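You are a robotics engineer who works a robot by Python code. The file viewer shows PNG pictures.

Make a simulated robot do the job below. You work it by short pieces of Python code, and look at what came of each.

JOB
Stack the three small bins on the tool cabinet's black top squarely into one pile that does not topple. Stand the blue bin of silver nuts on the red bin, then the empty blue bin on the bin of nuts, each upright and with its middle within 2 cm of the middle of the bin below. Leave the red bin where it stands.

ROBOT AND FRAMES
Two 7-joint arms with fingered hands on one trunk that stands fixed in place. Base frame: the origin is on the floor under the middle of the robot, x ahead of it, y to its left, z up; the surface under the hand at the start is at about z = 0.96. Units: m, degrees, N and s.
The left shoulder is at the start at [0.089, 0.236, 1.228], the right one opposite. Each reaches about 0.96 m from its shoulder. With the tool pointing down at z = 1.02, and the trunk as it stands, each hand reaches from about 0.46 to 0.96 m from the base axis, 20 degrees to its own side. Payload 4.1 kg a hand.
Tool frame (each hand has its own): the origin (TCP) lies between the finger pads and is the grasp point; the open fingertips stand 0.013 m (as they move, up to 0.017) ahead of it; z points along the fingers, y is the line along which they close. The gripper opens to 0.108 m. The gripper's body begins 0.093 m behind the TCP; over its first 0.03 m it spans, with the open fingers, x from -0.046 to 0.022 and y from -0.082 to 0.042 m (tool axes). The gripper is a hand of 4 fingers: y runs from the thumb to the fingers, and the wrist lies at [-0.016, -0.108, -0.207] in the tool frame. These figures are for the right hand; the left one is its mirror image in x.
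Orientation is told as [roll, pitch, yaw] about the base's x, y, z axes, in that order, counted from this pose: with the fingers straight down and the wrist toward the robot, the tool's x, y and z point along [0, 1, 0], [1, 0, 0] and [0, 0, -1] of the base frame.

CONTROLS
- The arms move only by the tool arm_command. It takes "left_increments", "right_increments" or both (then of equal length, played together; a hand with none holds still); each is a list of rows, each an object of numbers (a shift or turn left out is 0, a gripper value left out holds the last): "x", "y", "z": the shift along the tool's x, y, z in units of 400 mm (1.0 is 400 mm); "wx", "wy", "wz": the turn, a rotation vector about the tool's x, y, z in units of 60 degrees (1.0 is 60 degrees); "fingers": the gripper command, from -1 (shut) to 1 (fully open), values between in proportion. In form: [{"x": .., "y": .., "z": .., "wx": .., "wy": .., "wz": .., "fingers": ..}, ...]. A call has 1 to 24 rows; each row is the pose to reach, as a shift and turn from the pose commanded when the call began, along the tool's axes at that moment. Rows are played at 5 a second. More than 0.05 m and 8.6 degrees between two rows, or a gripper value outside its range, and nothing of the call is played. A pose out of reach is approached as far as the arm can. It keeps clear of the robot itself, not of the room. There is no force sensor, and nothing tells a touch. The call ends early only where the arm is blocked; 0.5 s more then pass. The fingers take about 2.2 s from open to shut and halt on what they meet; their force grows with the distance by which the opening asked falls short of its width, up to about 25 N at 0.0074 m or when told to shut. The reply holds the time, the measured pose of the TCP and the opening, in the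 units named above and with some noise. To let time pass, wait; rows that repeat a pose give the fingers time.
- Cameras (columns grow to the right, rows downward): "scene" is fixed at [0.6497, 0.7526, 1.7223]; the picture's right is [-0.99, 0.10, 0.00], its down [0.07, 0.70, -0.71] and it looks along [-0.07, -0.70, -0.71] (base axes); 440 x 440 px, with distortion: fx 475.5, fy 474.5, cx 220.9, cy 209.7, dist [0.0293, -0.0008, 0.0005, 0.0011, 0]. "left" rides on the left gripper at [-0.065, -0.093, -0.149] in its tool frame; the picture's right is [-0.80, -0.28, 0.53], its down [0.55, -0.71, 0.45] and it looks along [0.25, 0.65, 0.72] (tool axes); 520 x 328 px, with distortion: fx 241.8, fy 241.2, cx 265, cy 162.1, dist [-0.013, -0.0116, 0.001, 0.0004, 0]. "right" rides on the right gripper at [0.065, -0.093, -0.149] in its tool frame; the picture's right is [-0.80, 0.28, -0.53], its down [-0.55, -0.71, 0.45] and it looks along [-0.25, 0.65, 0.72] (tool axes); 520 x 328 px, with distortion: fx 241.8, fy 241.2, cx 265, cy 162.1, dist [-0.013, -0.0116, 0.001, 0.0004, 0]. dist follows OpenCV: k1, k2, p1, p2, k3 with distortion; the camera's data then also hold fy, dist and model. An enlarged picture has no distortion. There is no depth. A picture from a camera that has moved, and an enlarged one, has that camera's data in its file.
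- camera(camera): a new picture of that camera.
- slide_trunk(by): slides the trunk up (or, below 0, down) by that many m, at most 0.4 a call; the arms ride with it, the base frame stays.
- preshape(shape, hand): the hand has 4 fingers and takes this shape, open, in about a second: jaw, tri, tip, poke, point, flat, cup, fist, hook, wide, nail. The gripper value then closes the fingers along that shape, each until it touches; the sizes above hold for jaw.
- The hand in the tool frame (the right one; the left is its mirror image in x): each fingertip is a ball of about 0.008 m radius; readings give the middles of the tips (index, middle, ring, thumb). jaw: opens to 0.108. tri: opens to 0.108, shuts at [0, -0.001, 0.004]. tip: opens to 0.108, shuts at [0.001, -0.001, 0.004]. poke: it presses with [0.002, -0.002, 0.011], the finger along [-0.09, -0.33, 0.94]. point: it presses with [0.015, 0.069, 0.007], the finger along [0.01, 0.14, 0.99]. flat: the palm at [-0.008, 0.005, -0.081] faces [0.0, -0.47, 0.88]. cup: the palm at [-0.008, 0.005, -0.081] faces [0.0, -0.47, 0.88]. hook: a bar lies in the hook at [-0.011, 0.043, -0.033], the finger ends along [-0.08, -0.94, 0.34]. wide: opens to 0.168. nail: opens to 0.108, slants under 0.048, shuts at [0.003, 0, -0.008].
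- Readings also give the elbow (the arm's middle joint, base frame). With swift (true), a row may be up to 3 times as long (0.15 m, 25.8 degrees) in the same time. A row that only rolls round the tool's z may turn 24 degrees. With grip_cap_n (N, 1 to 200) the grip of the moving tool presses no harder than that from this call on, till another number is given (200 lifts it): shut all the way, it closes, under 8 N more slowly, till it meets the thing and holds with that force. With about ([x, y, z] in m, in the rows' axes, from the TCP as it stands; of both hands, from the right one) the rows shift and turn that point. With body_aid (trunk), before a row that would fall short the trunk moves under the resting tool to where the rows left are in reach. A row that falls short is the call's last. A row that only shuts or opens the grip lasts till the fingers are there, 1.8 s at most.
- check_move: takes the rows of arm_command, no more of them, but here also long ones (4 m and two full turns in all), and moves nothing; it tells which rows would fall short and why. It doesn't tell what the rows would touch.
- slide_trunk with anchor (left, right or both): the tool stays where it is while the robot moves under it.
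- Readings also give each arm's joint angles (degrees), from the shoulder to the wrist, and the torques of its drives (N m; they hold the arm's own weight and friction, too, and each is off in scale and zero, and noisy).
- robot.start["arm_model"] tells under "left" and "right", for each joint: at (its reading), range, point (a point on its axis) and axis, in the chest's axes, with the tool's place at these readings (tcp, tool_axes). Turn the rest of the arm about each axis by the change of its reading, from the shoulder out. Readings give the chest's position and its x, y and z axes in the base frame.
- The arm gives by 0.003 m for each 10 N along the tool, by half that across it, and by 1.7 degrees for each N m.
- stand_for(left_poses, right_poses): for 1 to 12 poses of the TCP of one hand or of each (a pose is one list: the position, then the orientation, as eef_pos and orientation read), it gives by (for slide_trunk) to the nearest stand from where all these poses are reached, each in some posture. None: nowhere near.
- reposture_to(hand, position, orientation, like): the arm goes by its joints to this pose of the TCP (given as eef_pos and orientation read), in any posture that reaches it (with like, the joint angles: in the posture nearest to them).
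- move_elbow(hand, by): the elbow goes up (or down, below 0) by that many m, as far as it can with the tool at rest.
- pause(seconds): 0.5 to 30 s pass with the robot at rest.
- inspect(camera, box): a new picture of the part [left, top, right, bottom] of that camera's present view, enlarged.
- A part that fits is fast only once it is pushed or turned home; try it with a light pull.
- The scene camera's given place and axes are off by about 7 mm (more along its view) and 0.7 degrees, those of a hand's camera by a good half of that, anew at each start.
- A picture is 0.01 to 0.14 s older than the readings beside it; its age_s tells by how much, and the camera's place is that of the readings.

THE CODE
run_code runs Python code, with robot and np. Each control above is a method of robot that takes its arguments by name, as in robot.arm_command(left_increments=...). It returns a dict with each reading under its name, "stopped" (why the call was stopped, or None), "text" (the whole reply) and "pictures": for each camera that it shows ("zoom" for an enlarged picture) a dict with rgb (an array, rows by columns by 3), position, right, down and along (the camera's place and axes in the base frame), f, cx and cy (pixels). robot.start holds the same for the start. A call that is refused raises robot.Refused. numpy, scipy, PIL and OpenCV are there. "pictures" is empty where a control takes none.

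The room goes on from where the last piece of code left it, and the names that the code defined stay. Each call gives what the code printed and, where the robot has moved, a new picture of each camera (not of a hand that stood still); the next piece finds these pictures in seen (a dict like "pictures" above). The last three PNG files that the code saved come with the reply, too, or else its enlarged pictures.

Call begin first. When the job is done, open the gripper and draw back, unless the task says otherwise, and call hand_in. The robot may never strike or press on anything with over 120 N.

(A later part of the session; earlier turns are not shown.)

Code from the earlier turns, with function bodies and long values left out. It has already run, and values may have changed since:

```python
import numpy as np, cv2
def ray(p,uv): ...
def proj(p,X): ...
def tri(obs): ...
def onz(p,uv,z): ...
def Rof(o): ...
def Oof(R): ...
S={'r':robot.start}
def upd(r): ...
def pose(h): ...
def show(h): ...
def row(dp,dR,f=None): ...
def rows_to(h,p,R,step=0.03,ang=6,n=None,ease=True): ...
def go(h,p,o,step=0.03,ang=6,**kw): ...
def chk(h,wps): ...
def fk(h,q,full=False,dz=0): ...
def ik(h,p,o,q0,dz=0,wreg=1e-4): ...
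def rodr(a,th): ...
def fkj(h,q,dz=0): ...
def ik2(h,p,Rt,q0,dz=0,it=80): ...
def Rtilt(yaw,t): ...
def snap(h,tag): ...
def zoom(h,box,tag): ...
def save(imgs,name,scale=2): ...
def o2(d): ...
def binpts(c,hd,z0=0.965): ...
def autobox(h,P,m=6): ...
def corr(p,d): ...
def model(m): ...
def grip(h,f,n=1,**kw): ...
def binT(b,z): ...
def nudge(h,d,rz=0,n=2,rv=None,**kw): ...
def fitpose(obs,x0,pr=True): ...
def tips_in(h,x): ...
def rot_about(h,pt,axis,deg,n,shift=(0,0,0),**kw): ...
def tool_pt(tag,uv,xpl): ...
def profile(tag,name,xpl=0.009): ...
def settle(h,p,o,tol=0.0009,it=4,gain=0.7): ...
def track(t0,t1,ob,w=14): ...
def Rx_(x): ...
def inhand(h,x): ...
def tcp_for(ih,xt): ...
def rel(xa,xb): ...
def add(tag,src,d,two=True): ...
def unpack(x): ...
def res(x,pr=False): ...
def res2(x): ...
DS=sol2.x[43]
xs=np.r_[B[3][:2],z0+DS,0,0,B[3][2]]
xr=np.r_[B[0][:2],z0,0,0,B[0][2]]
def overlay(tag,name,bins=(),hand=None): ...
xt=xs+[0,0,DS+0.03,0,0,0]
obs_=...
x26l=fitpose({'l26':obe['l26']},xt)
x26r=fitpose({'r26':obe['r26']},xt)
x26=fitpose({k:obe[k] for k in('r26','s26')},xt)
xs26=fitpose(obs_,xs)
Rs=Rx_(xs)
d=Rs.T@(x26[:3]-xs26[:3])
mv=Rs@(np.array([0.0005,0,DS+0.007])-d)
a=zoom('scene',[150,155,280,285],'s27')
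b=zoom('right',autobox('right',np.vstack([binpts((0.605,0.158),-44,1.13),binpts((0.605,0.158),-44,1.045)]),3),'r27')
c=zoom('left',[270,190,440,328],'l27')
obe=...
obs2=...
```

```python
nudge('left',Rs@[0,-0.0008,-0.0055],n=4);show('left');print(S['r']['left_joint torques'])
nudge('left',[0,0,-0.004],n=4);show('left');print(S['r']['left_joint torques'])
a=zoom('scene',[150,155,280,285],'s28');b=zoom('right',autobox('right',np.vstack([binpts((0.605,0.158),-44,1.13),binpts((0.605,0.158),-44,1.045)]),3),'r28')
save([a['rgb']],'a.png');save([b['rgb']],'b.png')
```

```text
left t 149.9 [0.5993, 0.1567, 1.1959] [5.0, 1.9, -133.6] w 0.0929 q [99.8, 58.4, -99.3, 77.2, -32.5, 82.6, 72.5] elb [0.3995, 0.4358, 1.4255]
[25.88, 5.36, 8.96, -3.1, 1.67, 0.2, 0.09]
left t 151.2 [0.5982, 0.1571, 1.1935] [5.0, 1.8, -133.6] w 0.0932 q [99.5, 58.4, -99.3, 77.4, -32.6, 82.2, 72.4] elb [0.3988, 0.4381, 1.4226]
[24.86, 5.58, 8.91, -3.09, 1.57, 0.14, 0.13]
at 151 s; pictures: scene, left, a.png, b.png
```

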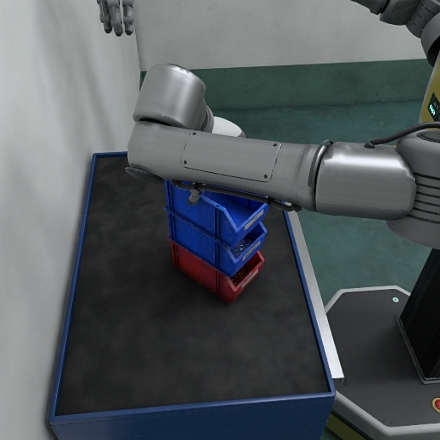

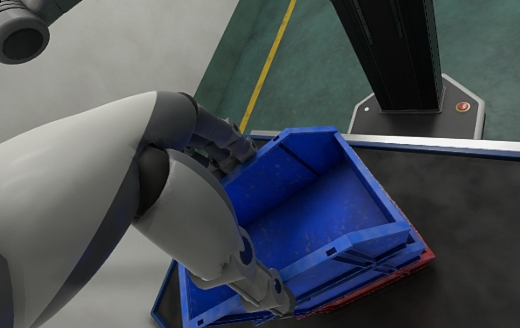

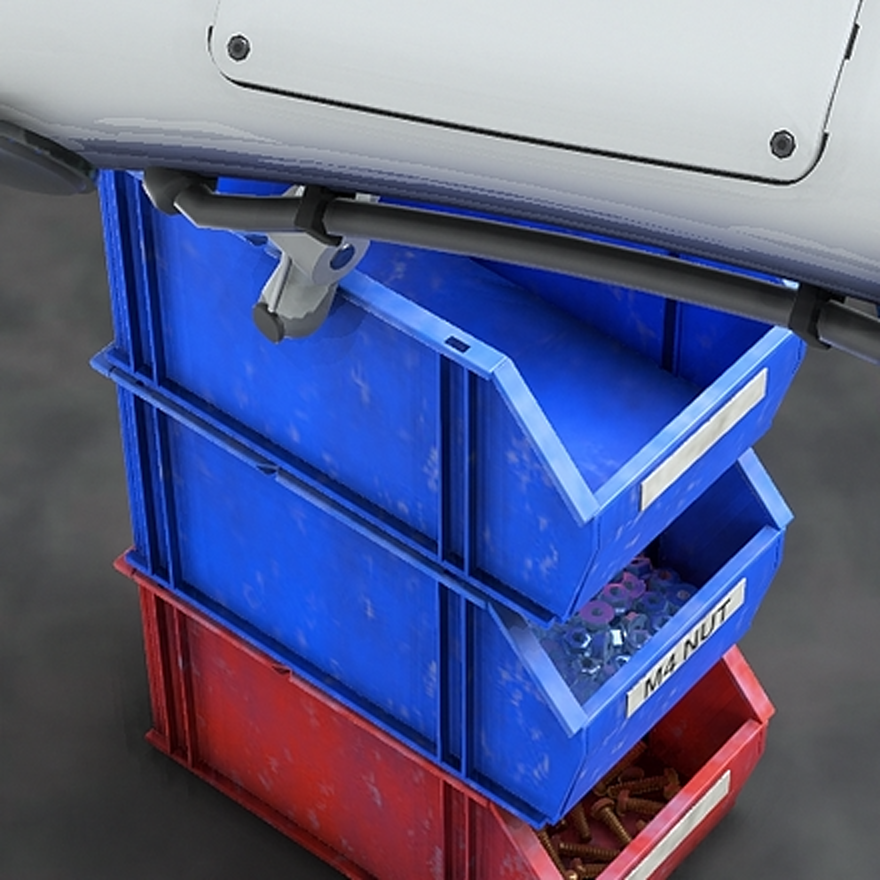

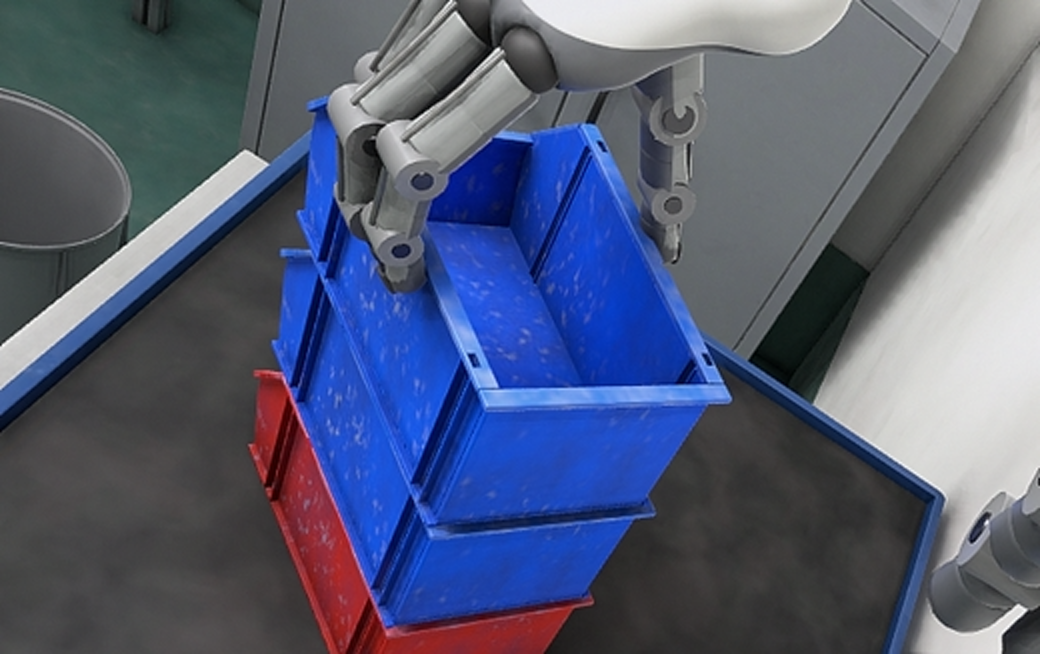

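```python
obe={'s28':o2(dict(sFL=(457,344),KL=(492,373),EL=(584,524),fBL=(106,357),fFL=(546,630))),
'r28':o2(dict(sBR=(474,360),sBL=(708,358),sFL=(603,146),BR=(485,406),BL=(732,401),KL=(595,125),ER=(307,104),fFR=(296,213),fBR=(429,527),fBL=(650,507)))}
x28=fitpose(obe,xt);xs28=fitpose({'s28':obs2['s27'],'r28':obs2['r27']},xs);rel(x28,xs28)
```

```text
['s28', 'r28'] pose [  0.6136   0.1494   1.1252   0.0395  -0.1023 -44.2552] rms 0.47 max 1.36
['s28', 'r28'] pose [  0.6141   0.1507   1.0452   0.0926   0.0701 -44.3029] rms 0.44 max 1.34
rel pos mm [ 0.4 -1.2 80. ] rot [-0.05 -0.17  0.05]
at 151 s; pictures: none, as the robot has not moved
```

```python
r=upd(robot.arm_command(left_increments=[dict(fingers=f) for f in [0.1,0.15,0.2,0.25,0.3,0.4,0.5,0.6]]));upd(robot.pause(seconds=0.7));show('left');print(S['r']['left_fingertips'])
b=zoom('right',autobox('right',np.vstack([binpts((0.605,0.158),-44,1.13),binpts((0.605,0.158),-44,1.045)]),3),'r29');overlay('r29','b.png',[x28])
```

```text
left t 159.9 [0.5987, 0.1579, 1.1936] [5.0, 1.9, -133.6] w 0.1329 q [99.4, 58.4, -99.3, 77.5, -32.7, 82.2, 72.4] elb [0.3988, 0.4381, 1.4226]
[[-0.008, 0.0749, -0.0036], [0.01, 0.075, -0.0032], [0.0278, 0.0747, -0.0083], [0.0087, -0.074, -0.0055]]
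at 160 s; pictures: scene, left, b.png
```

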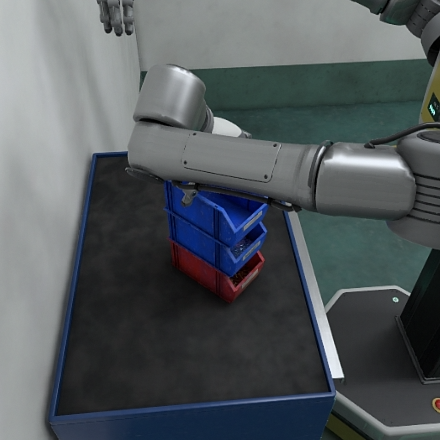

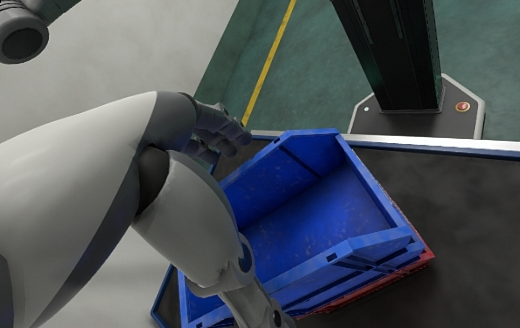

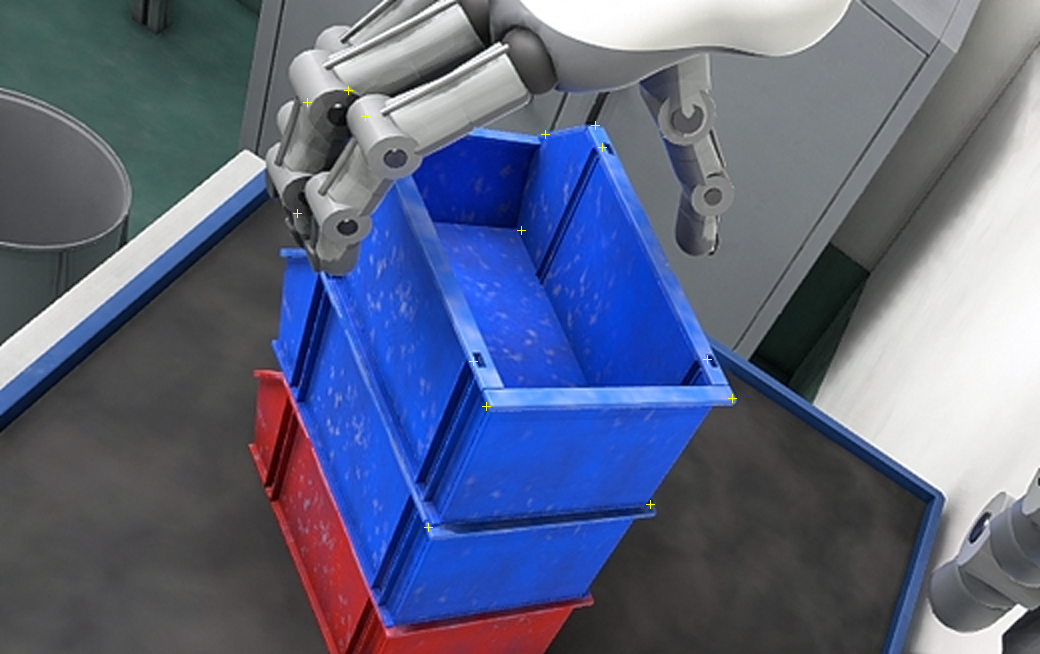

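```python
p,Rt=pose('left');go('left',p+[0,0,0.09],Rt,step=0.015);show('left')
r=chk('left',[([0.50,0.30,1.31],[8,0,-115])])
if 'every row' in r['text'] and pose('left')[0][2]>1.27:
    go('left',[0.50,0.30,1.31],[8,0,-115]);show('left')
upd(robot.pause(seconds=5))
a=zoom('scene',[140,140,305,305],'s30');b=zoom('right',autobox('right',np.vstack([binpts((0.605,0.158),-44,1.13),binpts((0.605,0.158),-44,0.96)]),3),'r30')
c=zoom('left',autobox('left',np.vstack([binpts((0.605,0.158),-44,1.13),binpts((0.605,0.158),-44,0.96)]),3),'l30')
save([a['rgb']],'a.png');save([b['rgb']],'b.png');save([c['rgb']],'c.png')
```

```text
left t 162.1 [0.5987, 0.1579, 1.2843] [5.0, 1.8, -133.6] w 0.1329 q [105.8, 58.3, -97.0, 71.9, -29.9, 91.3, 75.7] elb [0.3894, 0.4285, 1.4577]
every row is in reach
left fingertips at the last pose, as now bent (base frame): [[0.461, 0.235, 1.311], [0.477, 0.227, 1.313], [0.493, 0.22, 1.32], [0.539, 0.363, 1.315]]
left t 165.1 [0.5007, 0.2999, 1.3069] [8.2, 0.1, -115.1] w 0.1329 q [106.5, 88.8, -96.6, 94.1, -31.3, 85.4, 85.1] elb [0.2379, 0.5571, 1.4556]
at 170 s; pictures: scene, left, a.png, b.png, c.png
```

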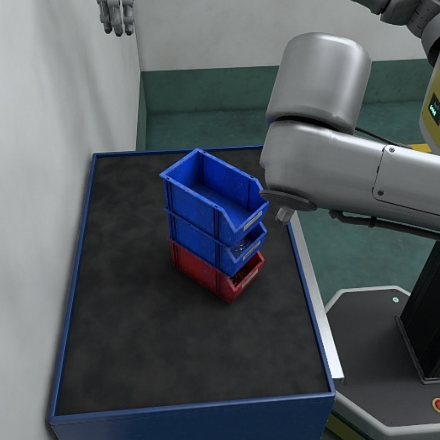

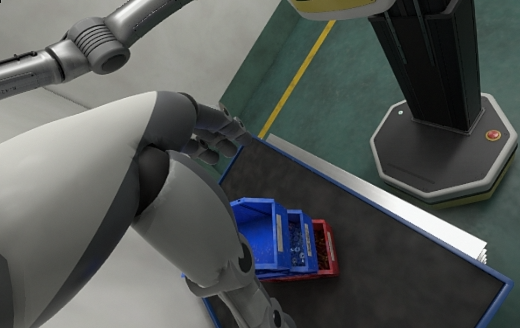

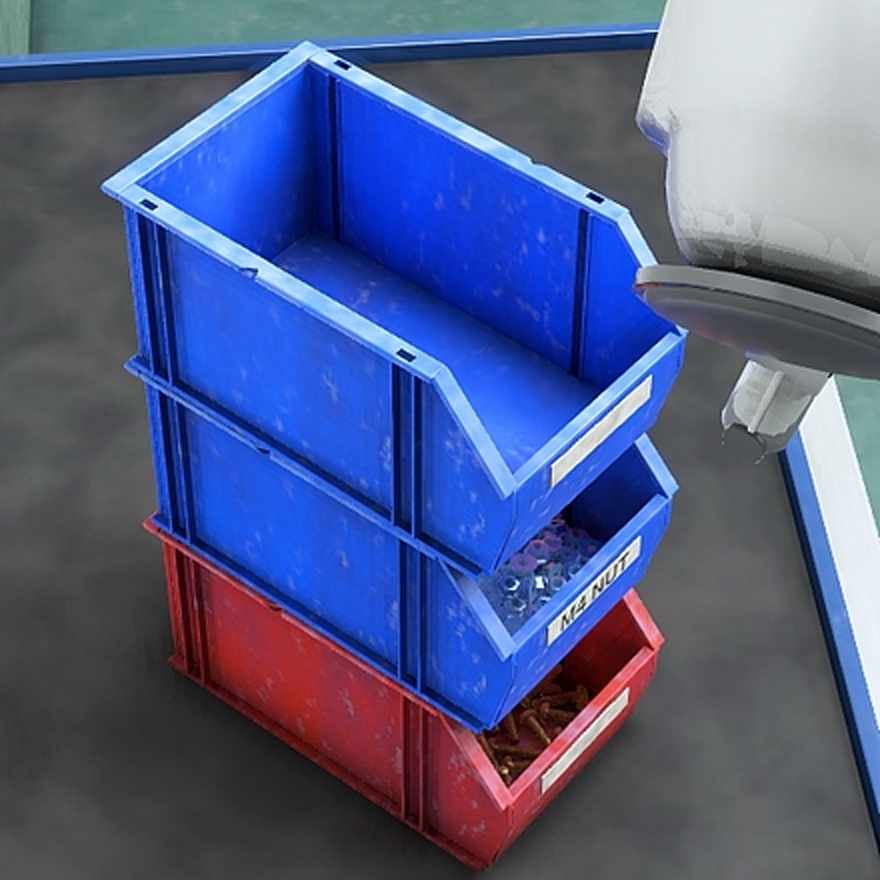

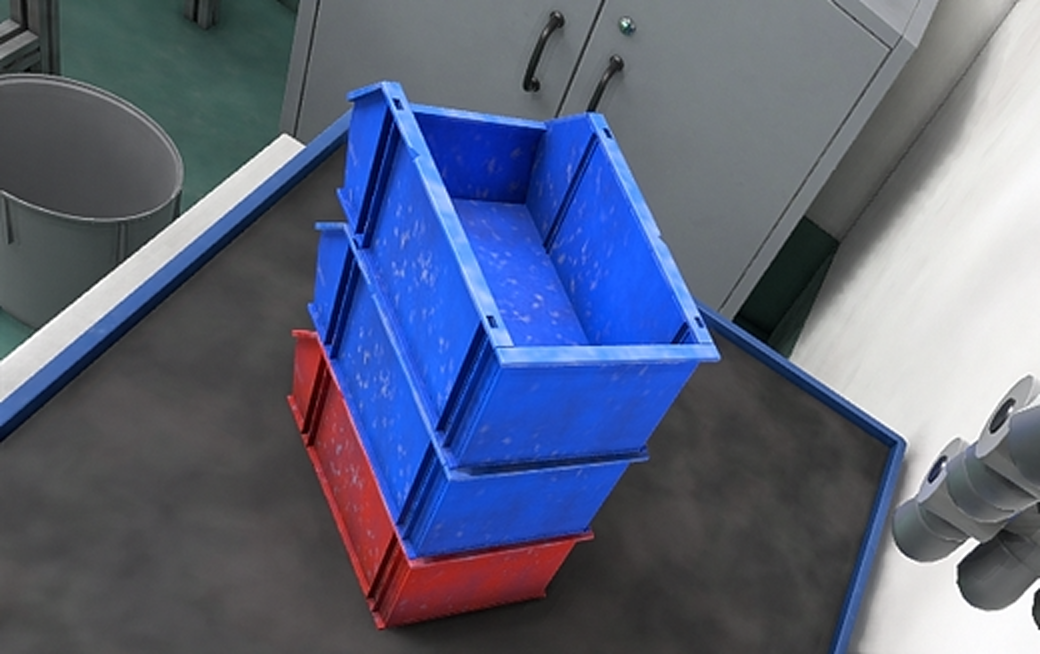

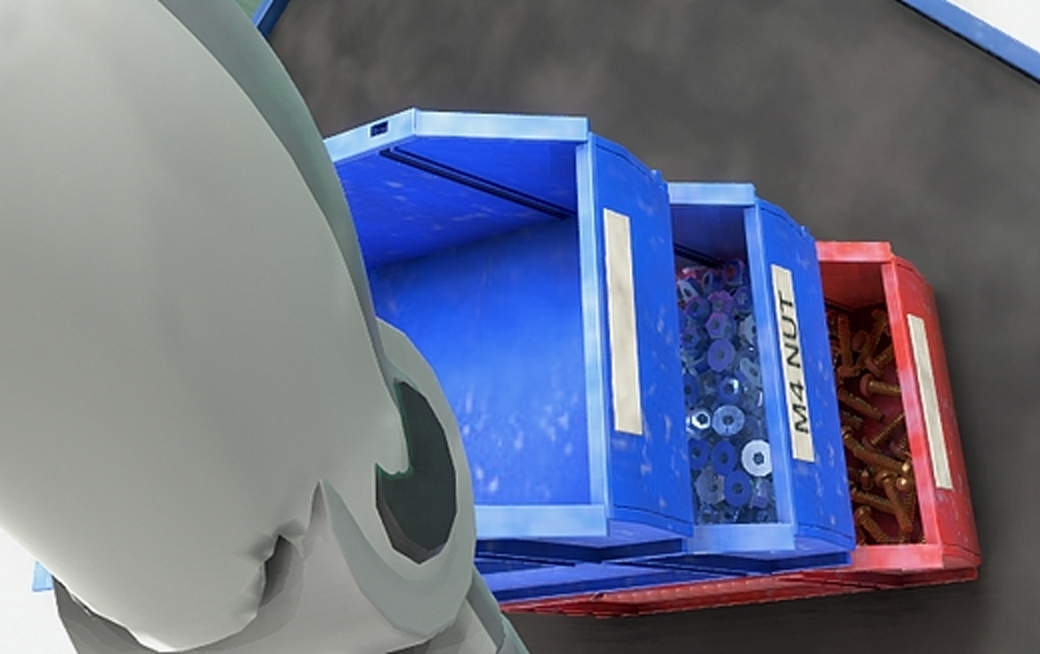

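```python
top={'s30':o2(dict(sBL=(149,204),sBR=(343,65),sFL=(406,355),sFR=(596,198),BL=(101,188),BR=(306,41),KL=(433,379),KR=(627,210),EL=(504,497))),
'r30':o2(dict(sBR=(492,321),sBL=(700,322),sFR=(398,104),sFL=(608,132),BR=(500,361),BL=(720,358),ER=(347,96),fFR=(337,190)))}
mid={'s30':o2(dict(BL=(124,366),EL=(501,658),ER=(678,487),fFL=(478,731))),'r30':o2(dict(ER=(315,225),fFR=(308,305),BL=(648,457),BR=(447,478),fBR=(410,559)))}
bot={'s30':o2(dict(BL=(143,523),EL=(503,808),ER=(664,639),fBL=(168,661),fFL=(480,870))),'r30':o2(dict(ER=(292,332),fFR=(287,397),BL=(594,535),fBR=(380,629),fBL=(546,596)))}
xa=fitpose(top,x28);xb=fitpose(mid,xs);xc=fitpose(bot,xr)
print('top on nuts');rel(xa,xb);print('nuts on red');rel(xb,xc);print('red vs start');rel(xc,xr)
r=upd(robot.arm_command(left_increments=[dict(fingers=1)],right_increments=[dict(fingers=1)]));upd(robot.pause(seconds=3));show('left');show('right')
```

```text
['s30', 'r30'] pose [  0.6147   0.1496   1.1243  -0.1061  -0.0966 -44.8626] rms 0.59 max 2.06
['s30', 'r30'] pose [  0.6137   0.1489   1.0446  -0.0766  -0.045  -44.5715] rms 0.73 max 1.84
['s30', 'r30'] pose [  0.6134   0.1505   0.9639  -0.0623  -0.1679 -43.8944] rms 0.57 max 1.12
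top on nuts
rel pos mm [ 0.3  1.1 79.7] rot [-0.03 -0.05 -0.29]
nuts on red
rel pos mm [ 1.6 -1.  80.8] rot [-0.02  0.12 -0.68]
red vs start
rel pos mm [-0.2 -0.3  0.1] rot [-0.06 -0.17  0.02]
left t 174.2 [0.5004, 0.3001, 1.3071] [8.2, 0.1, -115.1] w 0.1657 q [106.5, 88.7, -96.5, 94.1, -31.3, 85.4, 85.2] elb [0.237, 0.559, 1.4569]
right t 174.2 [0.7408, -0.1394, 1.3617] [-0.1, -0.2, 84.7] w 0.1655 q [96.4, 40.1, -41.4, 53.7, 107.0, -98.4, -40.4] elb [0.4465, -0.3369, 1.4146]
at 174 s; pictures: scene, right, left
```

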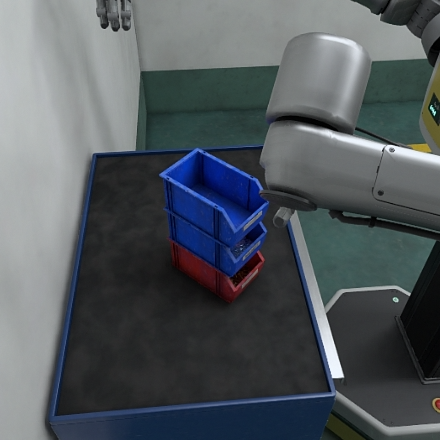

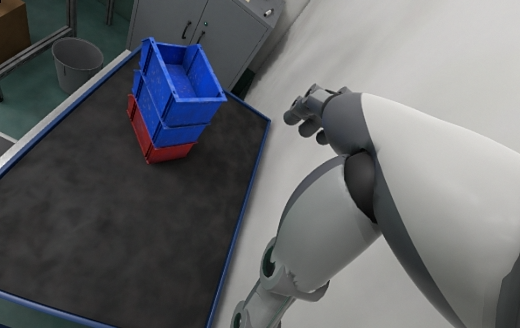

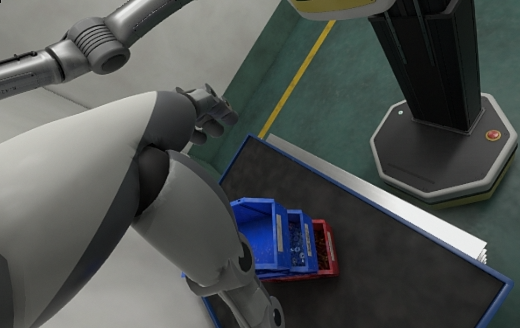

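Request:
hand_in()

```text
Handed in.
```

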